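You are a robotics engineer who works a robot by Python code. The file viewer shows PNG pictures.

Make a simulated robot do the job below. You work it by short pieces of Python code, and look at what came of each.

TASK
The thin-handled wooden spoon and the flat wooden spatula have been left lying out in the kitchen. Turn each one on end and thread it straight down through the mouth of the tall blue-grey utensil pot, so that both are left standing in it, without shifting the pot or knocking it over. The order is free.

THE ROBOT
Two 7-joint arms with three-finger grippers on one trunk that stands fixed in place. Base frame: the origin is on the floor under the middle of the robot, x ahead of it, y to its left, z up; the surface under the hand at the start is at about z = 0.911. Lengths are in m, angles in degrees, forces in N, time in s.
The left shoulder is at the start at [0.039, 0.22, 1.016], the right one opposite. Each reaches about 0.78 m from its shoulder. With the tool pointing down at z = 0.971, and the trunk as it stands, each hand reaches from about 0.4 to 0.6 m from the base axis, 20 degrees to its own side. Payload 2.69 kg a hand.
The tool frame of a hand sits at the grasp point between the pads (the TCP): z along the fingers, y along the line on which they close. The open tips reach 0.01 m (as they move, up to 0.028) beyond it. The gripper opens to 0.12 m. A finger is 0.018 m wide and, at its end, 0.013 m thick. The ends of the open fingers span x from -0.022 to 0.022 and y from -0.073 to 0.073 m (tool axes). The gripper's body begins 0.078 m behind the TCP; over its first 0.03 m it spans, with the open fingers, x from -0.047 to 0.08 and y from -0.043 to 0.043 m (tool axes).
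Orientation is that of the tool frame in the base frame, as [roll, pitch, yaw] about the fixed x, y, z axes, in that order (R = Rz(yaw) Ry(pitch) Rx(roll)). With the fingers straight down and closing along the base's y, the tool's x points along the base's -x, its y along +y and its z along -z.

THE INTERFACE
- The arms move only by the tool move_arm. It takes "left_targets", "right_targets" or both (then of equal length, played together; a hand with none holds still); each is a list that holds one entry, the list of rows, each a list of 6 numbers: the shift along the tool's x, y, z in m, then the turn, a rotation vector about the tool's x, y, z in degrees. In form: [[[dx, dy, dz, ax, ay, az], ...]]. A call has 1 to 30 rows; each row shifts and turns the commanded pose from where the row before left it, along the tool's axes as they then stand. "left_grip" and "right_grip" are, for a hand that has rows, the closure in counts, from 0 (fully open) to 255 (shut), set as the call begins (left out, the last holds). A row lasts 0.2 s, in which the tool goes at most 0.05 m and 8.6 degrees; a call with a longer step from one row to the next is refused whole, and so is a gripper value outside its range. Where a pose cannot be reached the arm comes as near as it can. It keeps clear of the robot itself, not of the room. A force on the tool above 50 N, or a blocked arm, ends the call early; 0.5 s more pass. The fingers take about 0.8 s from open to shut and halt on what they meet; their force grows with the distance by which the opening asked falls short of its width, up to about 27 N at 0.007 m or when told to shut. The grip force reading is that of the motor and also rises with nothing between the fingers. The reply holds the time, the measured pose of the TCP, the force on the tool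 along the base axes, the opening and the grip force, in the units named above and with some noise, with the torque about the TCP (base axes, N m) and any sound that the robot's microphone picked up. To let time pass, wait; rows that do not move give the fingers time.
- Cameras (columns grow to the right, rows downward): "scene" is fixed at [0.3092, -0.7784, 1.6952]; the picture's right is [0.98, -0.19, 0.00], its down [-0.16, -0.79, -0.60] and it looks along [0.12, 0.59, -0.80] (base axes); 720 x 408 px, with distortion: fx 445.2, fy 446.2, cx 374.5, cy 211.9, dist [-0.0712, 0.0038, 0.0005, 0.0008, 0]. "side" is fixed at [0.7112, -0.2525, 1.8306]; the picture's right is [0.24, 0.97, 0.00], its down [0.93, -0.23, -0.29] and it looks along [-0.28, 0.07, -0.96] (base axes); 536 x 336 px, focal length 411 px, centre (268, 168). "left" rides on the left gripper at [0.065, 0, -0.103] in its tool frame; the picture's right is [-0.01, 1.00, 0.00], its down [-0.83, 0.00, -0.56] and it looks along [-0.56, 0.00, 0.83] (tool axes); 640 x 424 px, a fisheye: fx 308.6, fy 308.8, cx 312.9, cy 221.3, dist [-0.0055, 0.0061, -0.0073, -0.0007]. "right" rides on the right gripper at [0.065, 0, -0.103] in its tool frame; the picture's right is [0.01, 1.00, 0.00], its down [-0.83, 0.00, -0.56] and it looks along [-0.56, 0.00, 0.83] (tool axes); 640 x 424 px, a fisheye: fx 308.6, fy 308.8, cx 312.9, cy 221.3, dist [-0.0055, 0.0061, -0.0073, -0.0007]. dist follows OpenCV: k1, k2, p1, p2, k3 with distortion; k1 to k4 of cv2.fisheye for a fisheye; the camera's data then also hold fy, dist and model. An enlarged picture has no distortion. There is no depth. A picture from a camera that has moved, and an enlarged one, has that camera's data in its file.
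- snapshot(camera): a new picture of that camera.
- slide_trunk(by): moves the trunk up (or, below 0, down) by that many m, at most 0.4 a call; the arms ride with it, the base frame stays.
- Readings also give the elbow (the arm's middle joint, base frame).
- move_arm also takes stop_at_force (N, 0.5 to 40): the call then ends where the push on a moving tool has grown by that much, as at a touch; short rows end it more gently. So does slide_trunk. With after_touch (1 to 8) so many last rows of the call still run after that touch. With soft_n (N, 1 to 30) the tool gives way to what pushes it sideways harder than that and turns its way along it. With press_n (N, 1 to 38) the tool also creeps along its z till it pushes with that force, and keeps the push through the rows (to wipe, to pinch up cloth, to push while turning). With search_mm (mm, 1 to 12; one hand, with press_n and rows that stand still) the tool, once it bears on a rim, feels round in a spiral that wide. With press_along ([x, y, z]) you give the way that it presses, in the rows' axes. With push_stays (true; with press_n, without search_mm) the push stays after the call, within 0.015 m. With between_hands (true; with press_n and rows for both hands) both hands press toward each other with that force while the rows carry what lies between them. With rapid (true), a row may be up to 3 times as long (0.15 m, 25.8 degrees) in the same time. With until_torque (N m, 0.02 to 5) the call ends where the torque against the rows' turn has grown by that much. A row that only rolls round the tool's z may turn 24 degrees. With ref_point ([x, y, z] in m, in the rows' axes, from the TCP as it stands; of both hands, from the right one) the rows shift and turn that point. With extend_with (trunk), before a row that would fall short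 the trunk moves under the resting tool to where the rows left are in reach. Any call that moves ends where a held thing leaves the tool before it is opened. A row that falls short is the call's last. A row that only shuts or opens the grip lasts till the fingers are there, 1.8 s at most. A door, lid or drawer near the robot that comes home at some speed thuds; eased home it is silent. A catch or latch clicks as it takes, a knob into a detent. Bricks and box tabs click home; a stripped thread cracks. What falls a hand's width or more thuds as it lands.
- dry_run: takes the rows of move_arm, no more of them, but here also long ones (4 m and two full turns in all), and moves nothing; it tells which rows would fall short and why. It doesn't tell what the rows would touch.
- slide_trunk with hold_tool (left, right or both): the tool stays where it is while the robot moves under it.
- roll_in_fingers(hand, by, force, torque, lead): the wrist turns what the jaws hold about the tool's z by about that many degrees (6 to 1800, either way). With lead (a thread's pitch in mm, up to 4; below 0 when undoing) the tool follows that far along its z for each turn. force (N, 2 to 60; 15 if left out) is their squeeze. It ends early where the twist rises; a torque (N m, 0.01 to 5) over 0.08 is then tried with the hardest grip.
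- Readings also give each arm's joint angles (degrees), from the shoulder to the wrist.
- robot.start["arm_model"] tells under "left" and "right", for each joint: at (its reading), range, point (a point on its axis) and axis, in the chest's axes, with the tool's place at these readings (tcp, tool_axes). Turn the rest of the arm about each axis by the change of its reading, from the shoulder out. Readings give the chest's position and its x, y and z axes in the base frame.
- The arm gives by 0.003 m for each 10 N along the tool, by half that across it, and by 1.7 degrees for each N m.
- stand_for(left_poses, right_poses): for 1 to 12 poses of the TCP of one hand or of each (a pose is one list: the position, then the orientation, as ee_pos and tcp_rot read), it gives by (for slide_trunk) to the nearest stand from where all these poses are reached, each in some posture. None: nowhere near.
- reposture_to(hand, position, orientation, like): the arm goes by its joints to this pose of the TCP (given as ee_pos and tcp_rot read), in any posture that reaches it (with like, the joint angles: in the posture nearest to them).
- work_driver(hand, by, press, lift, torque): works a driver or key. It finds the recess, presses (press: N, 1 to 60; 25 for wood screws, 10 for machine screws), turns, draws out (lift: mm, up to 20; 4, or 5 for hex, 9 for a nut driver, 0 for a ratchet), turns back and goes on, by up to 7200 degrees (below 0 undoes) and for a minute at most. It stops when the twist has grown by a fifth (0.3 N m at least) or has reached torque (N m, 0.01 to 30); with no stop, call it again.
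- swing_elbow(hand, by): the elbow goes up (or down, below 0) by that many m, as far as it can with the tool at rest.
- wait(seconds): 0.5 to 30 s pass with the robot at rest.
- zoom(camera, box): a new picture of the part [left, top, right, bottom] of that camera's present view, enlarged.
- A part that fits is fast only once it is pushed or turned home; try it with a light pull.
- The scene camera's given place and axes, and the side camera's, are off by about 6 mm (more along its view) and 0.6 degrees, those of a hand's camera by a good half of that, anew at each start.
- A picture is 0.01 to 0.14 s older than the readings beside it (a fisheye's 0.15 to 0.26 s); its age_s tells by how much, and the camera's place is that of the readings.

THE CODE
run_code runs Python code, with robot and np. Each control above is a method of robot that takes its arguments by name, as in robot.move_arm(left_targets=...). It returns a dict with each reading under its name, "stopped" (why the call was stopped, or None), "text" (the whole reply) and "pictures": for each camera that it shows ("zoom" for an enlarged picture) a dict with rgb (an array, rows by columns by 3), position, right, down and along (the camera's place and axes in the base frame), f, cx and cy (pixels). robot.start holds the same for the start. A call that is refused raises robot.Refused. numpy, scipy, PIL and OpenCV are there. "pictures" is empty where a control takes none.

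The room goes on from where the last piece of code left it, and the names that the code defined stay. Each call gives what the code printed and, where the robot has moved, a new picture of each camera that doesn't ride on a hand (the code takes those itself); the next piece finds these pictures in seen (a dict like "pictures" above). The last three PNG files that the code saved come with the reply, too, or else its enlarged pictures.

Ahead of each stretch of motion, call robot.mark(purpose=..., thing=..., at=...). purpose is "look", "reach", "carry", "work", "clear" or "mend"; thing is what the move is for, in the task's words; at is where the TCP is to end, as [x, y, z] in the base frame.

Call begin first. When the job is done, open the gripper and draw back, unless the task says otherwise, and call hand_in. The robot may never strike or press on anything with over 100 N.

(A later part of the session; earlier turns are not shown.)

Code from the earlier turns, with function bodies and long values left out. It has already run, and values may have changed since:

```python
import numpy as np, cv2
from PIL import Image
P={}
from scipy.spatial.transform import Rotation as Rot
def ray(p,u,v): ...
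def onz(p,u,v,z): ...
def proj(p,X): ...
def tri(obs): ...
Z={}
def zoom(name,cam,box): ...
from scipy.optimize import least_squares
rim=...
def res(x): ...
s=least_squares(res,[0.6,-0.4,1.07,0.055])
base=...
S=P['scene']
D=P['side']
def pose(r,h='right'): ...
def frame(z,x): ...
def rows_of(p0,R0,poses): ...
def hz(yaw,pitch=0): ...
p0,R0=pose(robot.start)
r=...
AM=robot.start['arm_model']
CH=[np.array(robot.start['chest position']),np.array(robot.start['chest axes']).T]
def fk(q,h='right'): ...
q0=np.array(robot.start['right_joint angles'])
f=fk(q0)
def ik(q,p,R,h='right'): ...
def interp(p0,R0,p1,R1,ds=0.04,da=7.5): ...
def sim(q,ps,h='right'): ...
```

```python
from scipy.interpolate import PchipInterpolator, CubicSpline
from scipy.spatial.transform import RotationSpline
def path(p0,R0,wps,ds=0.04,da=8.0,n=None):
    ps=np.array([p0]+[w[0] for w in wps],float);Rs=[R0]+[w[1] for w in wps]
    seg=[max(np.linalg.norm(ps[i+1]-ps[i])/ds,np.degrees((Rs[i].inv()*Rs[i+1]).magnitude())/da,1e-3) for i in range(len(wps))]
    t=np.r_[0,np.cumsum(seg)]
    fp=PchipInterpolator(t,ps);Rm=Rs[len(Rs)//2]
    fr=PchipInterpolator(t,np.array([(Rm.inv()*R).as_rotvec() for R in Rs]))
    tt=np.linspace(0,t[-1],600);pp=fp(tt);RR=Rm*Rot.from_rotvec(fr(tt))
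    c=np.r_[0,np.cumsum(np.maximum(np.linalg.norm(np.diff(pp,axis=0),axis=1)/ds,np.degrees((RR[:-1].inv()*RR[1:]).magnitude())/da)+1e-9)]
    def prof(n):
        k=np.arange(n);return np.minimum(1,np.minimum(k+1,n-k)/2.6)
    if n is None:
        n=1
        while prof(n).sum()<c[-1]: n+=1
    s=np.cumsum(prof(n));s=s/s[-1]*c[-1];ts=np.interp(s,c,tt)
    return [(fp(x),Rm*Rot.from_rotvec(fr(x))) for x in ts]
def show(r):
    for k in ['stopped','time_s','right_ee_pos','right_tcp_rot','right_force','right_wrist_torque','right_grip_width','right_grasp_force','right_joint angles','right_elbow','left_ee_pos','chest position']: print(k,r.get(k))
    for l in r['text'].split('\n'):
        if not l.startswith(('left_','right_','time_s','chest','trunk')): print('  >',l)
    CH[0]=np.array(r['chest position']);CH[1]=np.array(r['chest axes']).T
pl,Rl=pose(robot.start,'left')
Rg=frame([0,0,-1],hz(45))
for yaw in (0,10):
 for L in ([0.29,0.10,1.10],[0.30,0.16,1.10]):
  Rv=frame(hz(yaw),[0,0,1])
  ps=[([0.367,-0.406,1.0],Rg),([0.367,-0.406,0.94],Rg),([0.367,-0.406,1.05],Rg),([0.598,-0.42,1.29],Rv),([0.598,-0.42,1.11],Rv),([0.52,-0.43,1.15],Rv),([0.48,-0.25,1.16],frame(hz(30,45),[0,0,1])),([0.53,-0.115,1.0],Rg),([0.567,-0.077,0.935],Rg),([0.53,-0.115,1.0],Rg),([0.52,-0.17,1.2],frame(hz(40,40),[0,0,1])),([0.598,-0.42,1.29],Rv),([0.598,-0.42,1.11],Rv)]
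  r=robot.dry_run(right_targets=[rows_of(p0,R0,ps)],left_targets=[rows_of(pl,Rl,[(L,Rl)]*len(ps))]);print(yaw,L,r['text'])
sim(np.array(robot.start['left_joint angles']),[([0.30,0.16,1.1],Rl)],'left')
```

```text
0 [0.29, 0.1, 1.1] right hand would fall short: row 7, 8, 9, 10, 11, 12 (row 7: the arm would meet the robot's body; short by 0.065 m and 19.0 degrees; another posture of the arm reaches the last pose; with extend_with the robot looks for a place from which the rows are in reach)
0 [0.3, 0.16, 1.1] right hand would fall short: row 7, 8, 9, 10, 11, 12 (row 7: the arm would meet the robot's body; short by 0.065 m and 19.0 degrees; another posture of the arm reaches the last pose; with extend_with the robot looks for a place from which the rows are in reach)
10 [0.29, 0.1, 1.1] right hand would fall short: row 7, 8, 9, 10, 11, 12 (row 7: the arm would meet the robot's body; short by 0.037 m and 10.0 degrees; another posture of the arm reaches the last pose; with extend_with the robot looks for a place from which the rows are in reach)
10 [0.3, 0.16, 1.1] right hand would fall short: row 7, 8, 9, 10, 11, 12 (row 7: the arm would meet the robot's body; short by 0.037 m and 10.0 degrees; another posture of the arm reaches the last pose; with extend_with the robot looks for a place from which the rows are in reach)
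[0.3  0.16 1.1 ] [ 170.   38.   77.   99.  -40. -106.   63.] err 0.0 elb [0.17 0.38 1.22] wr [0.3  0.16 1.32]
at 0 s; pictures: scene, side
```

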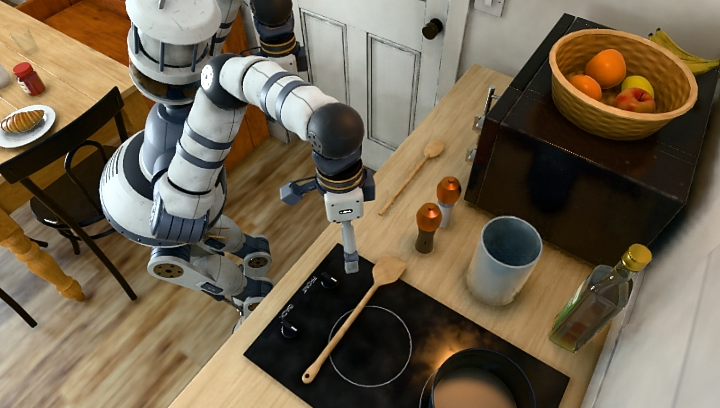

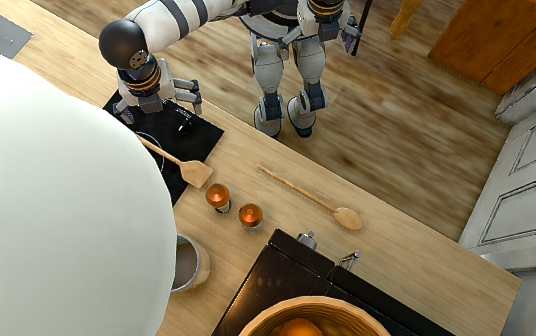

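```python
def swivel(q,h='right'):
    f=fk(q,h);s,e,w=f[2][1],f[2][3],f[2][5];u=(w-s)/np.linalg.norm(w-s);up=np.array([0,0,1.])-u*u[2];up/=np.linalg.norm(up);out=np.cross(u,up)
    return np.degrees(np.arctan2((e-s)@out,(e-s)@up))
def iks(q,p,R,sw,h='right'):
    def r(x):
        f=fk(x,h);return np.r_[(f[0]-p)*1000,(R*f[1].inv()).as_rotvec()*200,swivel(x,h)-sw]
    s=least_squares(r,q);return s.x,np.linalg.norm(s.fun)
print(swivel(q0))
Rv=frame(hz(5),[0,0,1]);rg=np.array(AM['right']['range'])
for nm,p,R,q in [('spat',[0.367,-0.406,0.94],Rg,[136,-21,-88,100,65,-93,56]),('spat_up',[0.367,-0.406,1.0],Rg,[136,-21,-88,100,65,-93,56]),('potup',[0.598,-0.42,1.29],Rv,[159,1,-70,58,124,-65,102]),('potdn',[0.598,-0.42,1.11],Rv,[148,-3,-60,88,143,-77,70]),('spoon',[0.567,-0.077,0.935],Rg,[131,-23,-58,21,61,-99,140]),('spoonup',[0.53,-0.115,1.0],Rg,[131,-23,-58,21,61,-99,140])]:
    print(nm);q=np.array(q,float)
    for sw in range(-60,141,20):
        q,e=iks(q,np.array(p),R,sw);print('  ',sw,np.round(q),round(e,1),np.round(fk(q)[2][3],2),'OK' if np.all((q>rg[:,0])&(q<rg[:,1])) else '--')
```

```text
-50.806294926661444
spat
   -60 [149. -18. -73. 100.  55. -81.  62.] 0.0 [ 0.27 -0.16  1.19] OK
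   -40 [163. -12. -56. 100.  40. -70.  73.] 0.0 [ 0.23 -0.18  1.23] OK
   -20 [174.  -2. -41. 100.  21. -61.  88.] 0.0 [ 0.19 -0.23  1.27] --
   0 [182.  10. -28. 100.   0. -58. 106.] 0.0 [ 0.15 -0.29  1.28] --
   20 [188.  24. -16. 100. -21. -61. 124.] 0.0 [ 0.13 -0.35  1.27] --
   40 [191.  39.  -4. 100. -40. -70. 139.] 0.0 [ 0.11 -0.4   1.23] --
   60 [189.  53.  11. 100. -55. -81. 150.] 0.0 [ 0.1  -0.45  1.19] --
   80 [178.  67.  34. 100. -67. -95. 157.] 0.0 [ 0.11 -0.48  1.13] --
   100 [ 139.   75.   85.  100.  -79. -110.  162.] 0.0 [ 0.13 -0.49  1.06] OK
   120 [  94.   69.  141.  100.  -90. -126.  164.] 0.0 [ 0.16 -0.49  1.  ] --
   140 [  80.   55.  167.  100. -104. -142.  161.] 0.0 [ 0.2  -0.46  0.95] --
spat_up
   -60 [154. -17. -76.  92.  50. -89.  65.] 0.0 [ 0.25 -0.16  1.21] OK
   -40 [167. -12. -58.  92.  35. -79.  76.] 0.0 [ 0.21 -0.19  1.25] OK
   -20 [177.  -3. -42.  92.  18. -72.  90.] 0.0 [ 0.17 -0.23  1.28] --
   0 [185.   8. -28.  92.   0. -70. 106.] 0.0 [ 0.14 -0.28  1.29] --
   20 [191.  21. -15.  92. -18. -72. 121.] 0.0 [ 0.11 -0.33  1.28] --
   40 [193.  35.  -2.  92. -35. -79. 135.] 0.0 [ 0.1  -0.39  1.25] --
   60 [191.  49.  14.  92. -50. -89. 146.] 0.0 [ 0.1  -0.44  1.21] --
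   80 [ 181.   61.   37.   92.  -62. -102.  154.] 0.0 [ 0.11 -0.47  1.15] --
   100 [ 153.   69.   77.   92.  -74. -116.  160.] 0.0 [ 0.14 -0.48  1.1 ] --
   120 [ 116.   66.  126.   92.  -85. -130.  164.] 0.0 [ 0.17 -0.48  1.05] --
   140 [  98.   56.  156.   92.  -99. -145.  163.] 0.0 [ 0.21 -0.45  1.  ] --
potup
   -60 [155.  -7. -81.  71. 133. -70. 102.] 0.0 [ 0.25 -0.21  1.22] OK
   -40 [166.  -4. -63.  71. 120. -61.  94.] 0.0 [ 0.22 -0.23  1.25] OK
   -20 [175.   3. -47.  71. 108. -50.  88.] 0.0 [ 0.18 -0.26  1.27] --
   0 [182.  12. -31.  71.  94. -38.  85.] 0.0 [ 0.15 -0.29  1.28] --
   20 [187.  22. -16.  71.  76. -26.  87.] 0.0 [ 0.13 -0.34  1.27] --
   40 [189.  33.   0.  71.  44. -15. 104.] 0.0 [ 0.12 -0.38  1.25] --
   60 [186.  44.  18.  71. -21. -13. 155.] 0.0 [ 0.12 -0.42  1.22] --
   80 [178.  54.  41.  71. -66. -21. 185.] 0.0 [ 0.13 -0.44  1.18] --
   100 [161.  60.  72.  71. -88. -33. 191.] 0.0 [ 0.15 -0.46  1.14] --
   120 [ 138.   60.  108.   71. -102.  -45.  189.] 0.0 [ 0.19 -0.46  1.1 ] --
   140 [ 121.   54.  139.   71. -115.  -56.  184.] 0.0 [ 0.22 -0.44  1.07] --
potdn
   -60 [142. -12. -71.  97. 152. -82.  76.] 0.0 [ 0.29 -0.19  1.16] OK
   -40 [155.  -5. -55.  97. 142. -73.  63.] 0.0 [ 0.26 -0.22  1.21] OK
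   -20 [166.   4. -41.  97. 134. -63.  51.] 0.0 [ 0.22 -0.26  1.24] OK
   0 [174.  16. -29.  97. 128. -51.  38.] 0.0 [ 0.18 -0.31  1.25] --
   20 [180.  29. -17.  97. 125. -39.  25.] 0.0 [ 0.15 -0.37  1.24] --
   40 [184.  43.  -6.  97. 126. -26.   9.] 0.0 [ 0.13 -0.42  1.21] --
   60 [183.  58.   9.  97. 144. -15. -23.] 0.0 [ 0.11 -0.46  1.16] --
   80 [171.  71.  34.  97. 200. -12. -94.] 0.0 [ 0.11 -0.49  1.1 ] --
   100 [ 120.   78.   97.   97.  230.  -22. -138.] 0.0 [ 0.13 -0.5   1.03] --
   120 [  78.   69.  152.   97.  235.  -34. -158.] 0.0 [ 0.15 -0.49  0.97] --
   140 [  69.   55.  174.   97.  233.  -47. -172.] 0.0 [ 0.18 -0.46  0.92] --
spoon
   -60 [ 129.  -19.  -55.   12.   58. -101.  145.] 1.3 [ 0.31 -0.15  1.09] OK
   -40 [ 129.  -19.  -54.   12.   58. -101.  145.] 1.3 [ 0.31 -0.15  1.09] OK
   -20 [ 129.  -19.  -54.   12.   58. -101.  145.] 1.3 [ 0.31 -0.15  1.09] OK
   0 [ 129.  -19.  -54.   12.   58. -101.  145.] 1.3 [ 0.31 -0.15  1.09] OK
   20 [ 129.  -19.  -54.   12.   58. -101.  145.] 1.3 [ 0.31 -0.15  1.09] OK
   40 [ 129.  -19.  -54.   12.   58. -101.  145.] 1.3 [ 0.31 -0.15  1.09] OK
   60 [ 129.  -19.  -54.   12.   58. -101.  145.] 3.6 [ 0.31 -0.15  1.09] OK
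   80 [ 129.  -19.  -54.   12.   58. -101.  145.] 1.3 [ 0.31 -0.15  1.09] OK
   100 [ 129.  -19.  -54.   12.   58. -101.  145.] 1.3 [ 0.31 -0.15  1.09] OK
   120 [ 129.  -19.  -54.   12.   58. -101.  145.] 18.6 [ 0.31 -0.15  1.09] OK
   140 [ 129.  -19.  -54.   12.   58. -101.  145.] 1.9 [ 0.31 -0.15  1.09] OK
spoonup
   -60 [ 146.  -28.  -51.   43.   55. -100.  128.] 0.0 [ 0.27 -0.11  1.16] --
   -40 [151. -22. -30.  43.  37. -95. 133.] 0.0 [ 0.26 -0.12  1.18] OK
   -20 [154. -16. -11.  43.  18. -91. 140.] 0.0 [ 0.26 -0.15  1.19] OK
   0 [154.  -9.   8.  43.   0. -90. 147.] 0.0 [ 0.27 -0.17  1.19] OK
   20 [152.  -2.  27.  43. -18. -91. 155.] 0.0 [ 0.27 -0.2   1.19] OK
   40 [148.   3.  46.  43. -37. -95. 161.] 0.0 [ 0.28 -0.22  1.18] OK
   60 [ 142.    7.   65.   43.  -55. -100.  167.] 0.0 [ 0.29 -0.23  1.16] OK
   80 [ 135.    9.   85.   43.  -72. -107.  170.] 0.0 [ 0.31 -0.24  1.13] OK
   100 [ 128.    9.  105.   43.  -90. -114.  171.] 0.0 [ 0.32 -0.24  1.11] OK
   120 [ 122.    6.  124.   43. -110. -122.  170.] 0.0 [ 0.32 -0.23  1.09] --
   140 [ 117.    1.  143.   43. -131. -128.  165.] 0.0 [ 0.33 -0.21  1.07] --
at 0 s; pictures: none, as the robot has not moved
```

```python
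e45=hz(45);SE=np.array([0.4325,-0.2115,0])
L=[0.30,0.13,1.10]
def dr(ps,left=True,r0=None):
    p,R=pose(r0 or robot.start)
    kw=dict(right_targets=[rows_of(p,R,ps)])
    if left: kw['left_targets']=[rows_of(pl,Rl,[(L,Rl)]*len(ps))]
    return robot.dry_run(**kw)['text'][:230]
def T(yaw,pitch): 
    return frame(hz(yaw,pitch),hz(yaw,pitch-90))
Rv=T(10,0)
pre=[([0.367,-0.406,1.0],Rg),([0.367,-0.406,0.94],Rg),([0.367,-0.406,1.05],Rg),([0.598,-0.42,1.29],Rv),([0.598,-0.42,1.11],Rv),([0.55,-0.43,1.15],T(10,12))]
for g,tl in [(0.19,0),(0.19,4),(0.18,3),(0.17,0)]:
    G=SE+e45*g+[0,0,0.935];Rs=T(45,90-tl)
    print(g,tl,'direct',dr([([0.47,-0.22,1.10],T(60,75)),(G-0.03*e45+[0,0,0.06],Rs),(G,Rs)]))
    ps=pre+[([0.55,-0.33,1.16],T(20,45)),([0.53,-0.18,1.11],T(35,70)),(G-0.03*e45+[0,0,0.06],Rs),(G,Rs),(G-0.03*e45+[0,0,0.06],Rs),([0.55,-0.12,1.15],T(40,55)),([0.6,-0.18,1.29],T(25,15)),([0.598,-0.42,1.29],Rv),([0.598,-0.42,1.11],Rv)]
    print(g,tl,dr(ps))
```

```text
0.19 0 direct every row is in reach
0.19 0 right hand would fall short: row 9 (row 9: the arm would meet the robot's body; short by 0.071 m and 11.0 degrees; another posture of the arm reaches the last pose; with extend_with the robot looks for a place from which the rows 
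0.19 4 direct every row is in reach
0.19 4 right hand would fall short: row 9 (row 9: the arm would meet the robot's body; short by 0.036 m and 5.0 degrees; another posture of the arm reaches the last pose; with extend_with the robot looks for a place from which the rows a
0.18 3 direct every row is in reach
0.18 3 right hand would fall short: row 9 (row 9: the arm would meet the robot's body; short by 0.033 m and 5.0 degrees; another posture of the arm reaches the last pose; with extend_with the robot looks for a place from which the rows a
0.17 0 direct every row is in reach
0.17 0 right hand would fall short: row 9 (row 9: the arm would meet the robot's body; short by 0.034 m and 6.0 degrees; another posture of the arm reaches the last pose; with extend_with the robot looks for a place from which the rows a
at 0 s; pictures: scene, side
```

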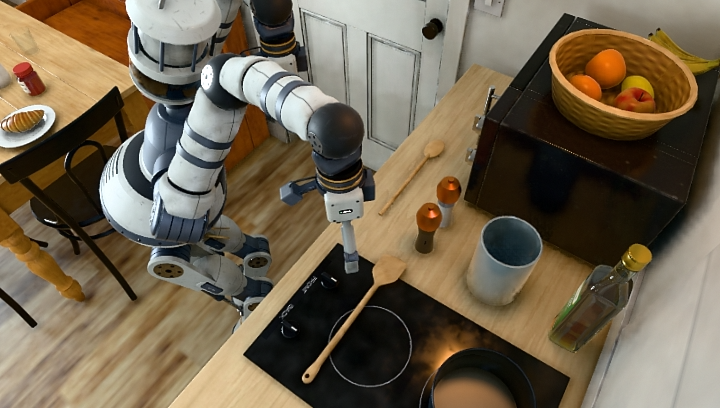

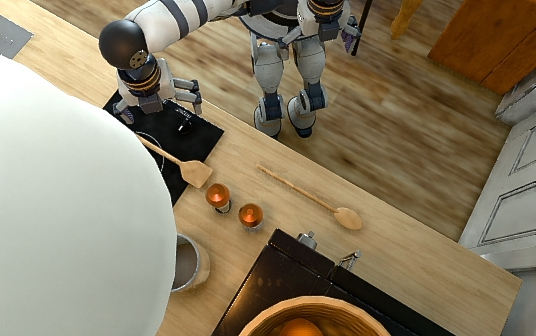

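```python
g,tl=0.19,2
G=SE+e45*g+[0,0,0.935];Rs=T(45,90-tl)
spoon=[(G-0.03*e45+[0,0,0.06],Rs),(G,Rs),(G-0.02*e45+[0,0,0.06],T(45,85)),([0.55,-0.12,1.15],T(42,55)),([0.6,-0.18,1.29],T(25,15)),([0.598,-0.42,1.29],Rv),([0.598,-0.42,1.11],Rv)]
ps=[([0.45,-0.23,1.10],T(75,80))]+spoon+[([0.55,-0.43,1.15],T(10,12)),([0.44,-0.42,1.11],T(30,55))]+pre
print('spoon first',dr(ps))
for mid in [[([0.52,-0.35,1.14],T(25,60)),([0.5,-0.2,1.09],T(40,80))],[([0.56,-0.33,1.17],T(30,45)),([0.55,-0.16,1.10],T(45,70))],[([0.50,-0.36,1.13],T(30,65)),([0.46,-0.22,1.09],T(45,82))]]:
    print('spatula first',dr(pre+mid+spoon))
```

```text
spoon first every row is in reach
spatula first every row is in reach
spatula first right hand would fall short: row 9 (row 9: the arm would meet the robot's body; short by 0.09 m and 13.0 degrees; another posture of the arm reaches the last pose; with extend_with the robot looks for a place from which the rows a
spatula first every row is in reach
at 0 s; pictures: scene, side
```

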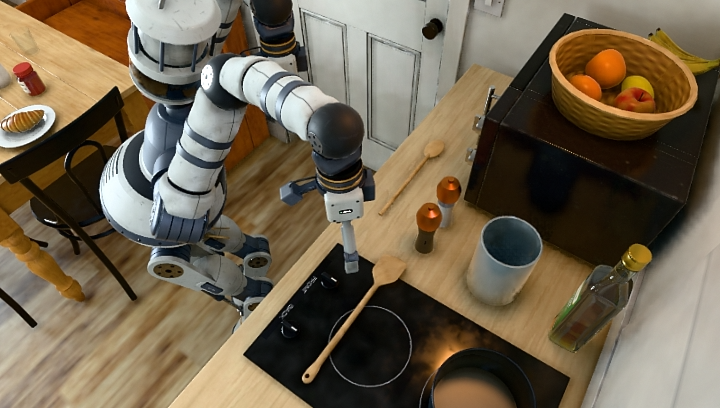

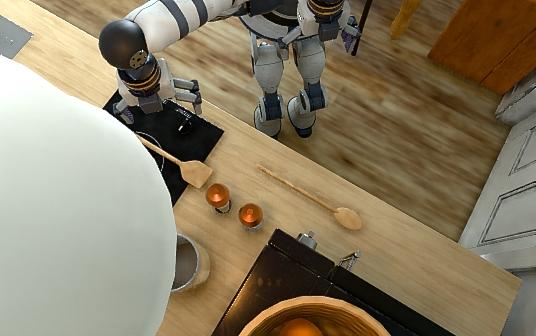

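```python
Rs=T(45,88.5)
PG=G-0.015*e45+[0,0,0.045]
pr=path(p0,R0,[([0.45,-0.22,1.085],frame(hz(45,84),hz(85))),(PG,Rs)])
lp=path(pl,Rl,[(L,Rl)],ds=0.025);lp=lp+[lp[-1]]*(len(pr)-len(lp))
kw=dict(right_targets=[rows_of(p0,R0,pr)],left_targets=[rows_of(pl,Rl,lp)])
d=robot.dry_run(**kw);print(len(pr),d['text'])
if 'every row' in d['text']:
    robot.mark(purpose='reach',thing='thin-handled wooden spoon',at=[float(x) for x in G])
    r=robot.move_arm(right_grip=175,**kw);show(r);cmd=pr[-1]
    p=robot.snapshot(camera='right')['pictures']['right'];P['r1']=p;Image.fromarray(p['rgb']).resize((1280,848),Image.LANCZOS).save('a.png')
```

```text
20 right hand would fall short: row 11, 12, 13, 14, 15, 16, 17, 18, 19, 20 (row 11: joint 1, 2 at its end (1 is at the shoulder); short by 0.021 m and 8.0 degrees; no clear posture reaches the last pose from here; it does with the tool turned by [11.0, -11.0, 0.0] degrees about the base axes; with extend_with the robot looks for a place from which the rows are in reach)
at 0 s; pictures: scene, side
```

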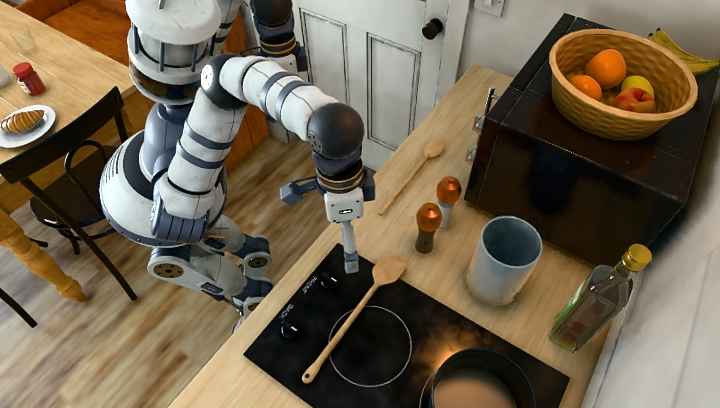

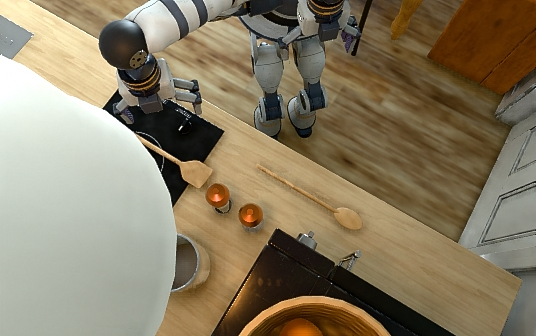

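```python
def drfine(pr):
    lp=path(pl,Rl,[(L,Rl)],ds=0.025);lp=lp+[lp[-1]]*(len(pr)-len(lp))
    kw=dict(right_targets=[rows_of(p0,R0,pr)],left_targets=[rows_of(pl,Rl,lp)])
    return robot.dry_run(**kw)['text'],kw
for g,tl in [(0.19,2),(0.18,2)]:
  G=SE+e45*g+[0,0,0.935];Rs=T(45,90-tl);PG=G-0.03*e45+[0,0,0.045]
  for mid in [([0.46,-0.24,1.06],frame([0,0,-1],hz(95))),([0.44,-0.24,1.02],frame([0,0,-1],hz(95))),([0.46,-0.26,1.08],frame([0,0,-1],hz(110))),([0.47,-0.21,1.04],frame([0,0,-1],hz(120)))]:
    pr=path(p0,R0,[mid,(PG,Rs)]);pr2=path(PG,Rs,[(G+[0,0,0.008],Rs),(G,Rs)],n=4)
    print(g,mid[0],len(pr),drfine(pr+pr2)[0][:200])
```

```text
0.19 [0.46, -0.24, 1.06] 19 every row is in reach
0.19 [0.44, -0.24, 1.02] 19 right hand would fall short: row 8, 10, 11, 12, 13, 14, 15, 16, 17, 18, 19, 20, 21, 22 (row 8: joint 1, 2 at its end (1 is at the shoulder); short by 0.01 m and 4.0 degrees; another posture of the arm
0.19 [0.46, -0.26, 1.08] 19 right hand would fall short: row 19 (row 19: the arm would meet the robot's body; short by 0.01 m and 3.0 degrees; another posture of the arm reaches the last pose; with extend_with the robot looks fo
0.19 [0.47, -0.21, 1.04] 19 every row is in reach
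0.18 [0.46, -0.24, 1.06] 19 every row is in reach
0.18 [0.44, -0.24, 1.02] 19 right hand would fall short: row 8, 10, 11, 12, 13, 14, 15, 16, 17, 18, 19, 20, 21, 22 (row 8: joint 1, 2 at its end (1 is at the shoulder); short by 0.01 m and 4.0 degrees; another posture of the arm
0.18 [0.46, -0.26, 1.08] 19 right hand would fall short: row 18 (row 18: the arm would meet the robot's body; short by 0.02 m and 6.0 degrees; another posture of the arm reaches the last pose; with extend_with the robot looks fo
0.18 [0.47, -0.21, 1.04] 19 every row is in reach
at 0 s; pictures: scene, side
```

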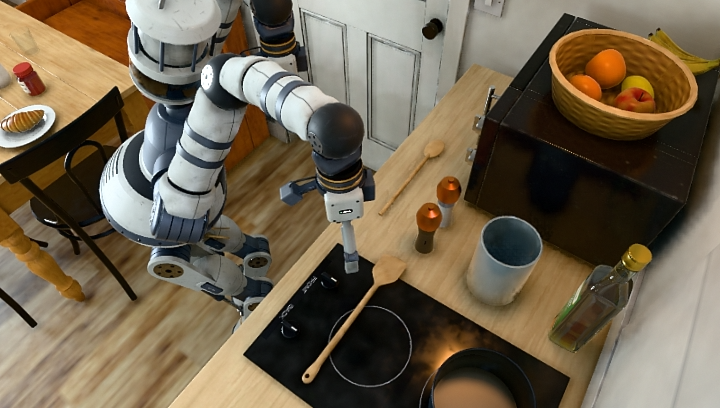

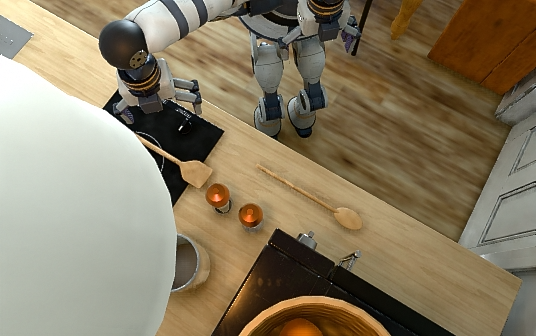

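```python
n45=hz(-45)
def box(x,y,z,k=5):
    return np.array(np.meshgrid(np.linspace(*x,k),np.linspace(*y,k),np.linspace(*z,k))).reshape(3,-1).T
def handpts(w):
    return np.vstack([box((-.022,.022),(-w/2-.013,w/2+.013),(-.02,.028)),box((-.022,.022),(-max(w/2+.025,.055),max(w/2+.025,.055)),(-.078,-.03)),box((-.047,.05),(-.045,.045),(-.22,-.078)),box((.04,.097),(-.02,.02),(-.14,-.085)),box((-.068,-.04),(-.025,.025),(-.18,-.12))])
POT=np.array([0.620,-0.418]);RIM=1.061
def cyl(Q,c,rad,top):
    a=np.hypot(Q[:,0]-c[0],Q[:,1]-c[1])-rad;b=Q[:,2]-top
    return np.where((a<0)&(b<0),np.maximum(a,b),np.hypot(np.maximum(a,0),np.maximum(b,0)))
def obox(Q,e,n,top):
    E=Q@e45;N=Q@n45;d=np.stack([np.maximum(e[0]-E,E-e[1]),np.maximum(n[0]-N,N-n[1]),Q[:,2]-top],1)
    return np.where(d.max(1)<0,d.max(1),np.linalg.norm(np.maximum(d,0),axis=1))
def potd(Q):
    a=np.abs(np.hypot(Q[:,0]-POT[0],Q[:,1]-POT[1])-0.052)-0.002;b=Q[:,2]-RIM
    return np.hypot(np.maximum(a,0),np.maximum(b,0))
OB={'mill1':lambda Q:cyl(Q,(0.507,-0.309),.026,1.052),'mill2':lambda Q:cyl(Q,(0.563,-0.254),.026,1.052),'pot':potd,
'oven':lambda Q:obox(Q,(0.275,0.75),(0.585,0.97),1.17),'ovenknobs':lambda Q:obox(Q,(0.31,0.75),(0.54,0.6),1.13),'basket':lambda Q:obox(Q,(0.3,0.62),(0.62,0.92),1.29),
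'bottle':lambda Q:cyl(Q,(0.725,-0.55),.045,1.2),'pan':lambda Q:cyl(Q,(0.498,-0.655),.095,1.02)}
def clear(pr,w=0.04,rod=None):
    H=handpts(w)
    if rod is not None: H=np.vstack([H,box(rod,(-.005,.005),(.017,.027),k=2),np.c_[np.linspace(*rod,60),np.zeros(60),np.full(60,.022)]])
    fine=[x for i in range(len(pr)-1) for x in interp(*pr[i],*pr[i+1],ds=0.01,da=2)] or pr
    return {k:round(float(min(f(R.apply(H)+p).min() for p,R in fine)),3) for k,f in OB.items()}
g=0.188;G=SE+e45*g+[0,0,0.935];Rs=T(45,88);PG=G-0.03*e45+[0,0,0.045]
pr=path(p0,R0,[([0.47,-0.21,1.04],frame([0,0,-1],hz(120))),(PG,Rs)])
pr_b=path(p0,R0,[([0.46,-0.24,1.06],frame([0,0,-1],hz(95))),(PG,Rs)])
print(clear(pr),clear(pr_b));pr=pr_b
t,kw=drfine(pr);print(t)
if 'every row' in t and min(clear(pr).values())>0.02:
    robot.mark(purpose='reach',thing='thin-handled wooden spoon',at=[float(x) for x in G])
    r=robot.move_arm(right_grip=180,**kw);show(r);cmd=pr[-1];print(cmd[0],cmd[1].as_euler('xyz',degrees=True))
    p=robot.snapshot(camera='right')['pictures']['right'];P['r1']=p;Image.fromarray(p['rgb']).resize((1280,848),Image.LANCZOS).save('a.png')
```

```text
{'mill1': 0.041, 'mill2': 0.039, 'pot': 0.162, 'oven': 0.057, 'ovenknobs': 0.025, 'basket': 0.098, 'bottle': 0.293, 'pan': 0.201} {'mill1': 0.017, 'mill2': 0.016, 'pot': 0.14, 'oven': 0.059, 'ovenknobs': 0.024, 'basket': 0.099, 'bottle': 0.282, 'pan': 0.195}
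every row is in reach
at 0 s; pictures: scene, side
```

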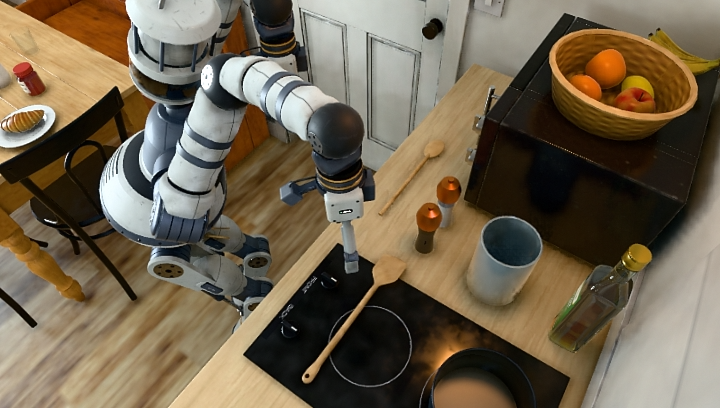

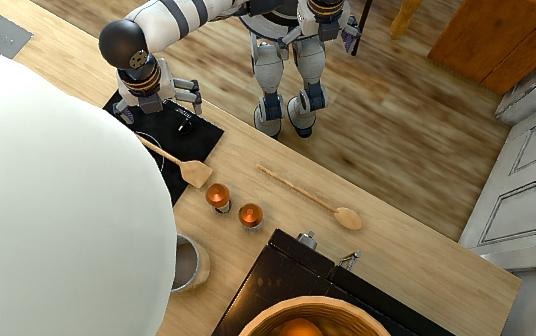

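```python
pr=path(p0,R0,[([0.47,-0.21,1.04],frame([0,0,-1],hz(100))),(PG,Rs)])
print(clear(pr));t,kw=drfine(pr);print(t)
if 'every row' not in t:
    pr=path(p0,R0,[([0.47,-0.21,1.04],frame([0,0,-1],hz(120))),(PG,Rs)]);t,kw=drfine(pr);print(t)
if 'every row' in t and min(clear(pr).values())>0.02:
    robot.mark(purpose='reach',thing='thin-handled wooden spoon',at=[float(x) for x in G])
    r=robot.move_arm(right_grip=180,**kw);show(r);cmd=pr[-1];print(cmd[0],cmd[1].as_euler('xyz',degrees=True))
    p=robot.snapshot(camera='right')['pictures']['right'];P['r1']=p;Image.fromarray(p['rgb']).resize((1280,848),Image.LANCZOS).save('a.png')
```

```text
{'mill1': 0.034, 'mill2': 0.024, 'pot': 0.152, 'oven': 0.06, 'ovenknobs': 0.027, 'basket': 0.101, 'bottle': 0.295, 'pan': 0.198}
every row is in reach
stopped None
time_s 4.5
right_ee_pos [0.5434, -0.0993, 0.979]
right_tcp_rot [-180.0, -2.0, 45.2]
right_force [-0.4, 0.3, 0.2]
right_wrist_torque [-0.03, -0.04, -0.02]
right_grip_width 0.0349
right_grasp_force 0.0
right_joint angles [148.7, -21.3, -24.9, 40.7, 33.8, -90.3, 136.1]
right_elbow [0.2743, -0.1252, 1.1663]
left_ee_pos [0.2993, 0.1297, 1.1002]
chest position [0.0204, 0.0003, 1.0236]
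  > left joints allow a turn about the tool's z of: [250.0, -100.0]
  > right joints allow a turn about the tool's z of: [20.0, -330.0]
[ 0.5442 -0.0998  0.98  ] [180.  -2.  45.]
at 4 s; pictures: scene, side, a.png
```

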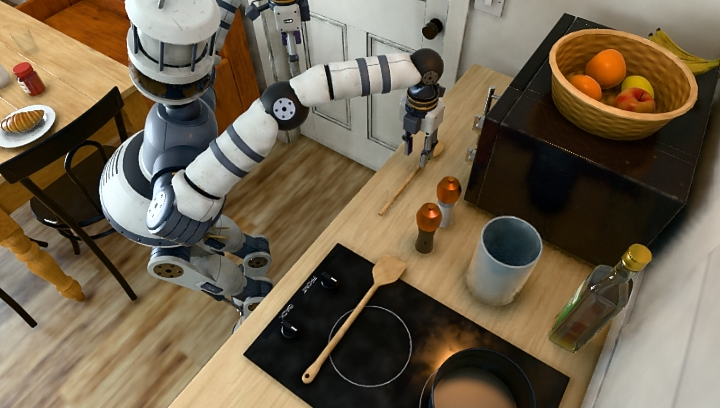

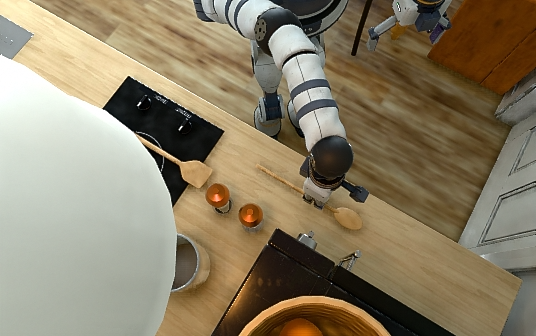

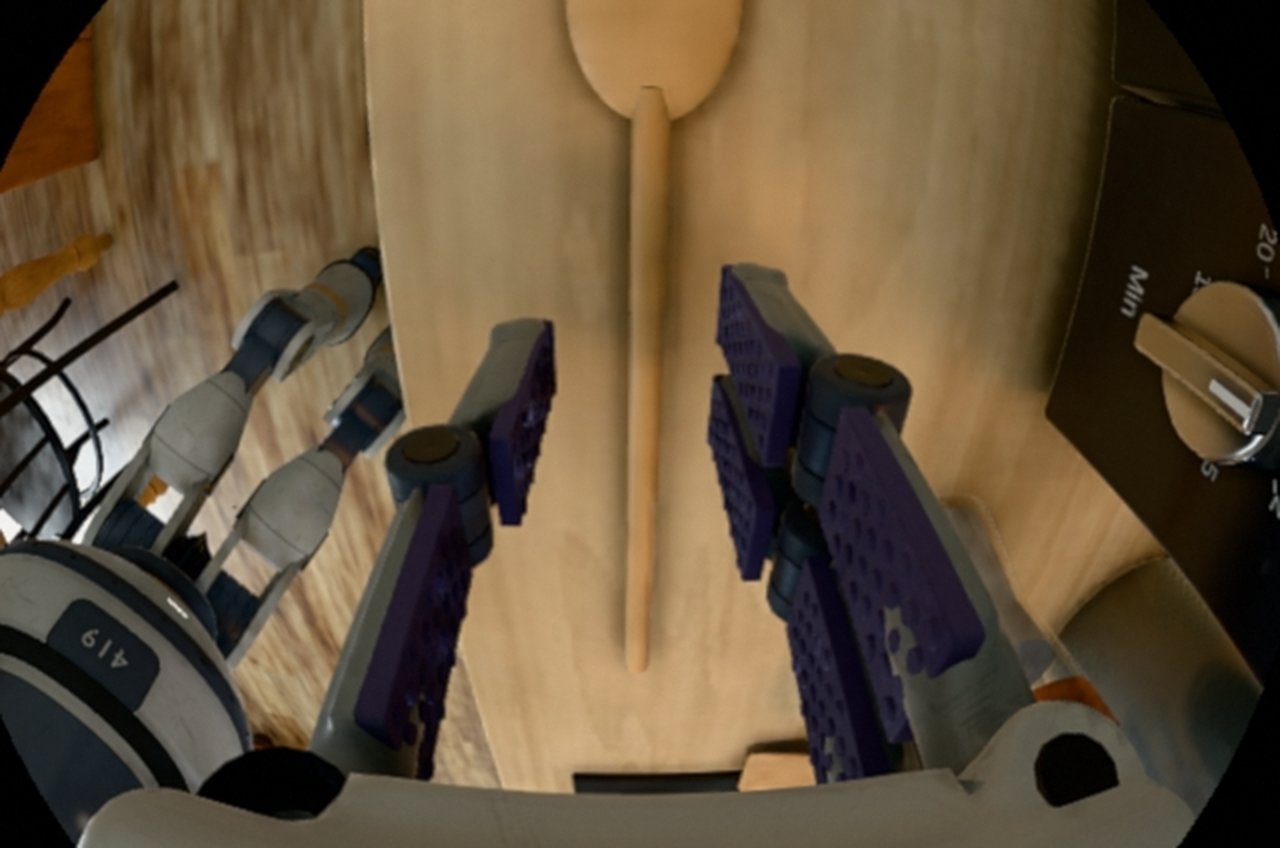

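```python
p=P['r1'];pm,Rm=pose(r)
for z in (0.911,0.914):
  for u,v in [(651,88),(649,120),(646,300),(643,500),(638,670)]:
    X=onz(p,(u-.5)/2,(v-.5)/2,z);print(z,X,'e,n',round(X@e45,4),round(X@n45,4),'tool',Rm.inv().apply(X-pm))
print('width',np.linalg.norm(onz(p,629/2,300/2,.912)-onz(p,665/2,300/2,.912)))
def ontool(p,u,v,ax,val,pm,Rm):
    o,d=ray(p,u,v);o=Rm.inv().apply(o-pm);d=Rm.inv().apply(d);return o+d*(val-o[ax])/d[ax]
print('tips',ontool(p,552/2,322/2,0,0.009,pm,Rm),ontool(p,723/2,267/2,0,0.022,pm,Rm))
print(tri([(p,651/2,88/2),(Z['s_spoon'],412,109),(Z['d_spoon'],364,226),(Z['l_spoon'],480,384)]))
print(tri([(p,638/2,670/2),(Z['s_spoon'],229,333),(Z['d_spoon'],88,68),(Z['l_spoon'],115,150)]))
print(G@e45,G@n45,pm@n45)
zoom('z1','scene',[380,110,470,190]);
```

```text
0.911 [ 0.5947 -0.0578  0.911 ] e,n 0.3796 0.4614 tool [0.0632 0.0072 0.0702]
0.911 [ 0.588  -0.0639  0.911 ] e,n 0.3706 0.461 tool [0.0541 0.0067 0.0699]
0.911 [ 0.5508 -0.1011  0.911 ] e,n 0.318 0.461 tool [0.0016 0.0066 0.0681]
0.911 [ 0.4998 -0.1529  0.911 ] e,n 0.2453 0.4616 tool [-0.0711  0.0069  0.0656]
0.911 [ 0.4311 -0.2219  0.911 ] e,n 0.1479 0.4617 tool [-0.1684  0.0066  0.0622]
0.914 [ 0.5945 -0.0578  0.914 ] e,n 0.3796 0.4613 tool [0.0632 0.007  0.0672]
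0.914 [ 0.588  -0.0638  0.914 ] e,n 0.3707 0.4609 tool [0.0543 0.0066 0.0669]
0.914 [ 0.5515 -0.1003  0.914 ] e,n 0.319 0.4609 tool [0.0027 0.0065 0.0651]
0.914 [ 0.5014 -0.1512  0.914 ] e,n 0.2476 0.4615 tool [-0.0687  0.0068  0.0626]
0.914 [ 0.4338 -0.219   0.914 ] e,n 0.1519 0.4616 tool [-0.1643  0.0065  0.0593]
width 0.010510270812571517
tips [ 0.009  -0.0168  0.0329] [0.022  0.0236 0.0363]
(array([ 0.5888, -0.0579,  0.9126]), [0.0058, 0.002, 0.0052, 0.0004])
(array([ 0.4335, -0.2138,  0.9142]), [0.0046, 0.0015, 0.0033, 0.0029])
0.34427059864222703 0.4553767670841366 0.4544575282685941
z1 (411, 720, 3) {'position': array([ 0.3092, -0.7784,  1.6952]), 'right': array([ 0.9808, -0.1948,  0.    ]), 'down': array([-0.1562, -0.7866, -0.5974]), 'along': array([ 0.1164,  0.586 , -0.8019]), 'f': 2274.4, 'cx': 100.2, 'cy': 523.0, 'age_s': 0.048}
at 4 s; pictures: z1.png
```

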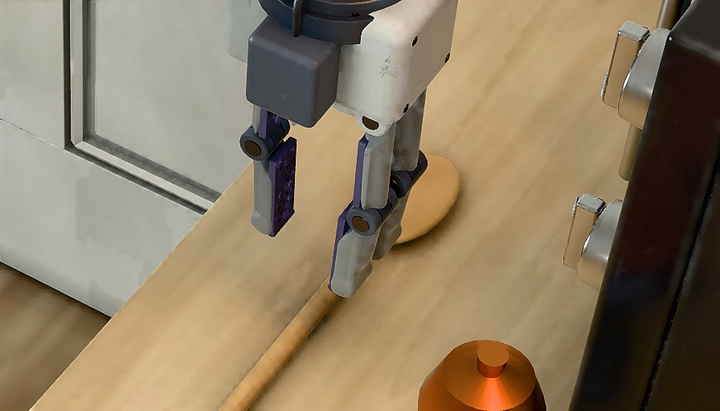

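```python
G=e45*0.342+n45*0.458+[0,0,0.935]
pr=path(*cmd,[(G+[0,0,0.006],Rs)],ds=0.02)
pr2=interp(pr[-1][0],Rs,G-[0,0,0.005],Rs,ds=0.00125)
t=robot.dry_run(right_targets=[rows_of(*cmd,pr+pr2)])['text'];print(len(pr),t)
if 'every row' in t:
    robot.mark(purpose='reach',thing='thin-handled wooden spoon',at=[float(x) for x in G])
    r=robot.move_arm(right_targets=[rows_of(*cmd,pr)]);cmd=pr[-1];show(r)
    if r['stopped'] is None and abs(r['right_force'][2])<2:
        r=robot.move_arm(right_targets=[rows_of(*cmd,pr2)+[[0,0,-0.002,0,0,0]]],stop_at_force=2.5,after_touch=1);show(r)
    p=robot.snapshot(camera='right')['pictures']['right'];P['r2']=p;Image.fromarray(p['rgb']).resize((1280,848),Image.LANCZOS).save('a.png')
    zoom('z1','scene',[390,125,470,195]);
```

```text
5 every row is in reach
stopped None
time_s 6.0
right_ee_pos [0.5646, -0.083, 0.9416]
right_tcp_rot [-180.0, -2.0, 45.2]
right_force [1.0, 0.5, -0.3]
right_wrist_torque [0.03, -0.01, -0.02]
right_grip_width 0.0349
right_grasp_force 0.1
right_joint angles [139.5, -19.4, -21.6, 29.0, 29.3, -90.1, 141.9]
right_elbow [0.2959, -0.1335, 1.1256]
left_ee_pos [0.2995, 0.1296, 1.1001]
chest position [0.0207, 0.0003, 1.0232]
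  > right joints allow a turn about the tool's z of: [30.0, -330.0]
stopped None
time_s 8.5
right_ee_pos [0.567, -0.0821, 0.9371]
right_tcp_rot [179.9, -2.1, 45.1]
right_force [-0.4, 0.6, 0.1]
right_wrist_torque [0.01, -0.04, -0.03]
right_grip_width 0.0349
right_grasp_force 0.0
right_joint angles [139.2, -19.4, -21.5, 29.2, 29.3, -89.6, 141.9]
right_elbow [0.2951, -0.1359, 1.1268]
left_ee_pos [0.2995, 0.1296, 1.1001]
chest position [0.0208, 0.0003, 1.0232]
  > right joints allow a turn about the tool's z of: [30.0, -330.0]
  > a touch in row 8; it went on from row 10
z1 (411, 720, 3) {'position': array([ 0.3092, -0.7784,  1.6952]), 'right': array([ 0.9808, -0.1948,  0.    ]), 'down': array([-0.1562, -0.7866, -0.5974]), 'along': array([ 0.1164,  0.586 , -0.8019]), 'f': 2602.7, 'cx': 33.8, 'cy': 509.9, 'age_s': 0.019}
at 9 s; pictures: scene, side, a.png, z1.png
```

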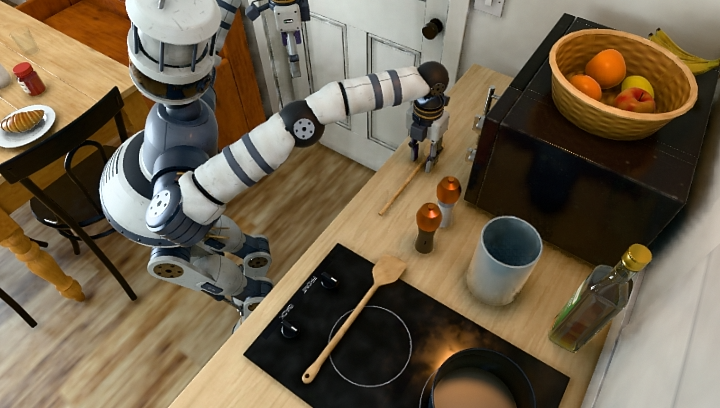

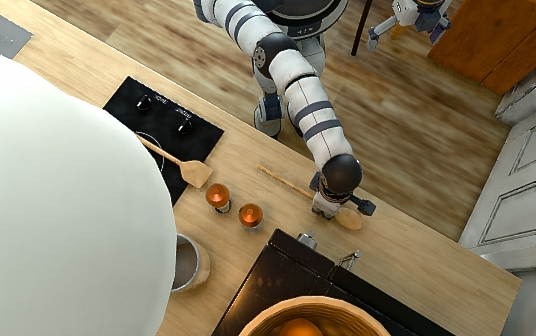

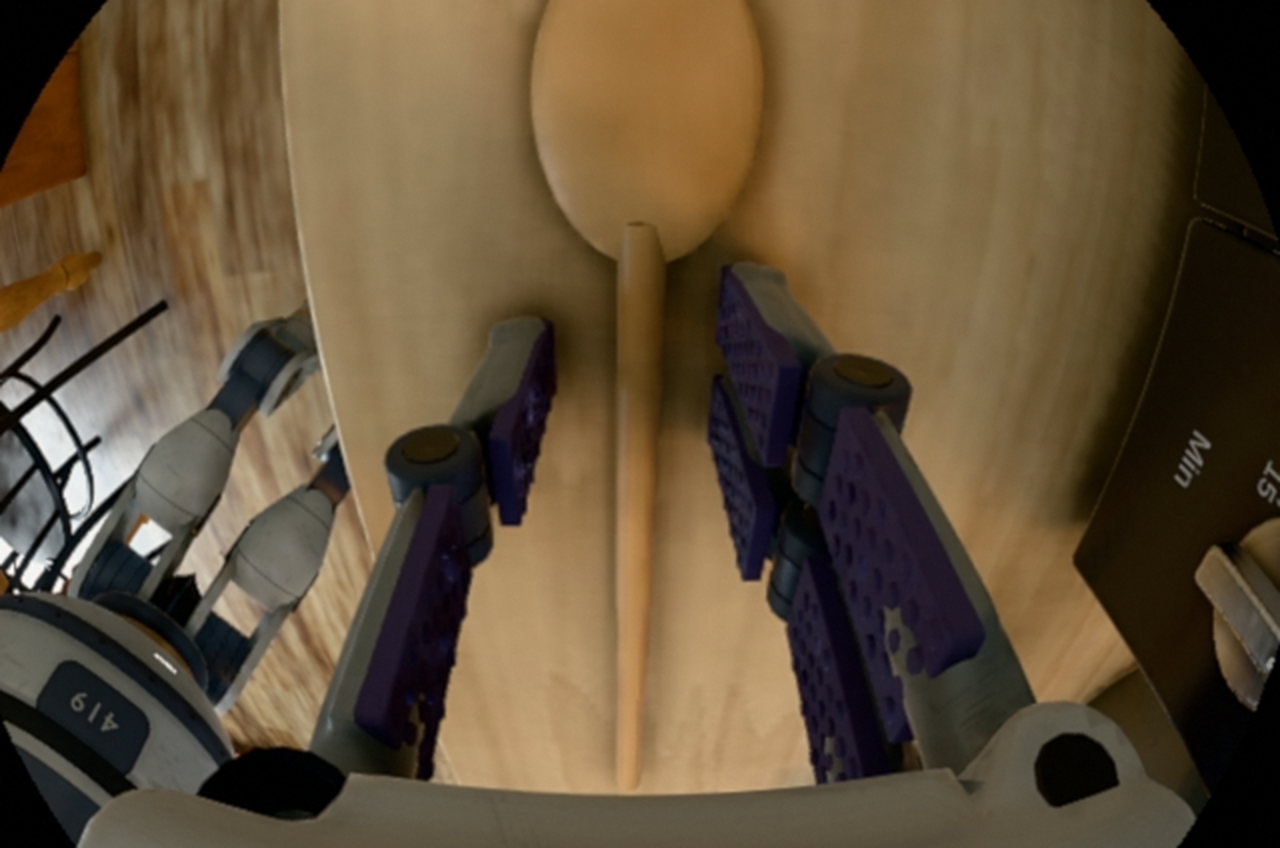

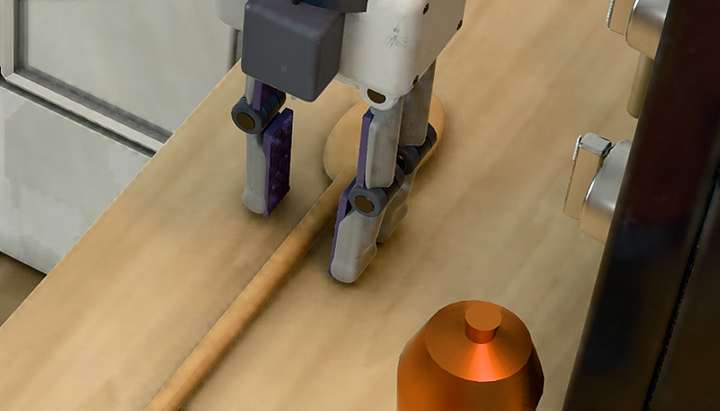

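```python
r=robot.move_arm(right_targets=[[[0,0,0,0,0,0]]],right_grip=255);show(r)
def snap(name):
    p=robot.snapshot(camera='right')['pictures']['right'];P[name]=p;Image.fromarray(p['rgb']).resize((1280,848),Image.LANCZOS).save('a.png');return p
snap('r3');zoom('z1','scene',[390,125,470,195]);
cmd=(np.array([G[0],G[1],r['right_ee_pos'][2]]),Rs)
```

```text
stopped None
time_s 9.5
right_ee_pos [0.567, -0.082, 0.937]
right_tcp_rot [179.9, -2.1, 45.1]
right_force [-0.5, -0.1, -0.4]
right_wrist_torque [-0.01, -0.02, -0.03]
right_grip_width 0.0098
right_grasp_force 26.4
right_joint angles [139.2, -19.4, -21.5, 29.3, 29.3, -89.5, 141.8]
right_elbow [0.2951, -0.1359, 1.1268]
left_ee_pos [0.2995, 0.1296, 1.1001]
chest position [0.0208, 0.0003, 1.0232]
  > right joints allow a turn about the tool's z of: [30.0, -330.0]
z1 (411, 720, 3) {'position': array([ 0.3092, -0.7784,  1.6952]), 'right': array([ 0.9808, -0.1948,  0.    ]), 'down': array([-0.1562, -0.7866, -0.5974]), 'along': array([ 0.1164,  0.586 , -0.8019]), 'f': 2602.7, 'cx': 33.8, 'cy': 509.9, 'age_s': 0.022}
at 10 s; pictures: scene, side, a.png, z1.png
```

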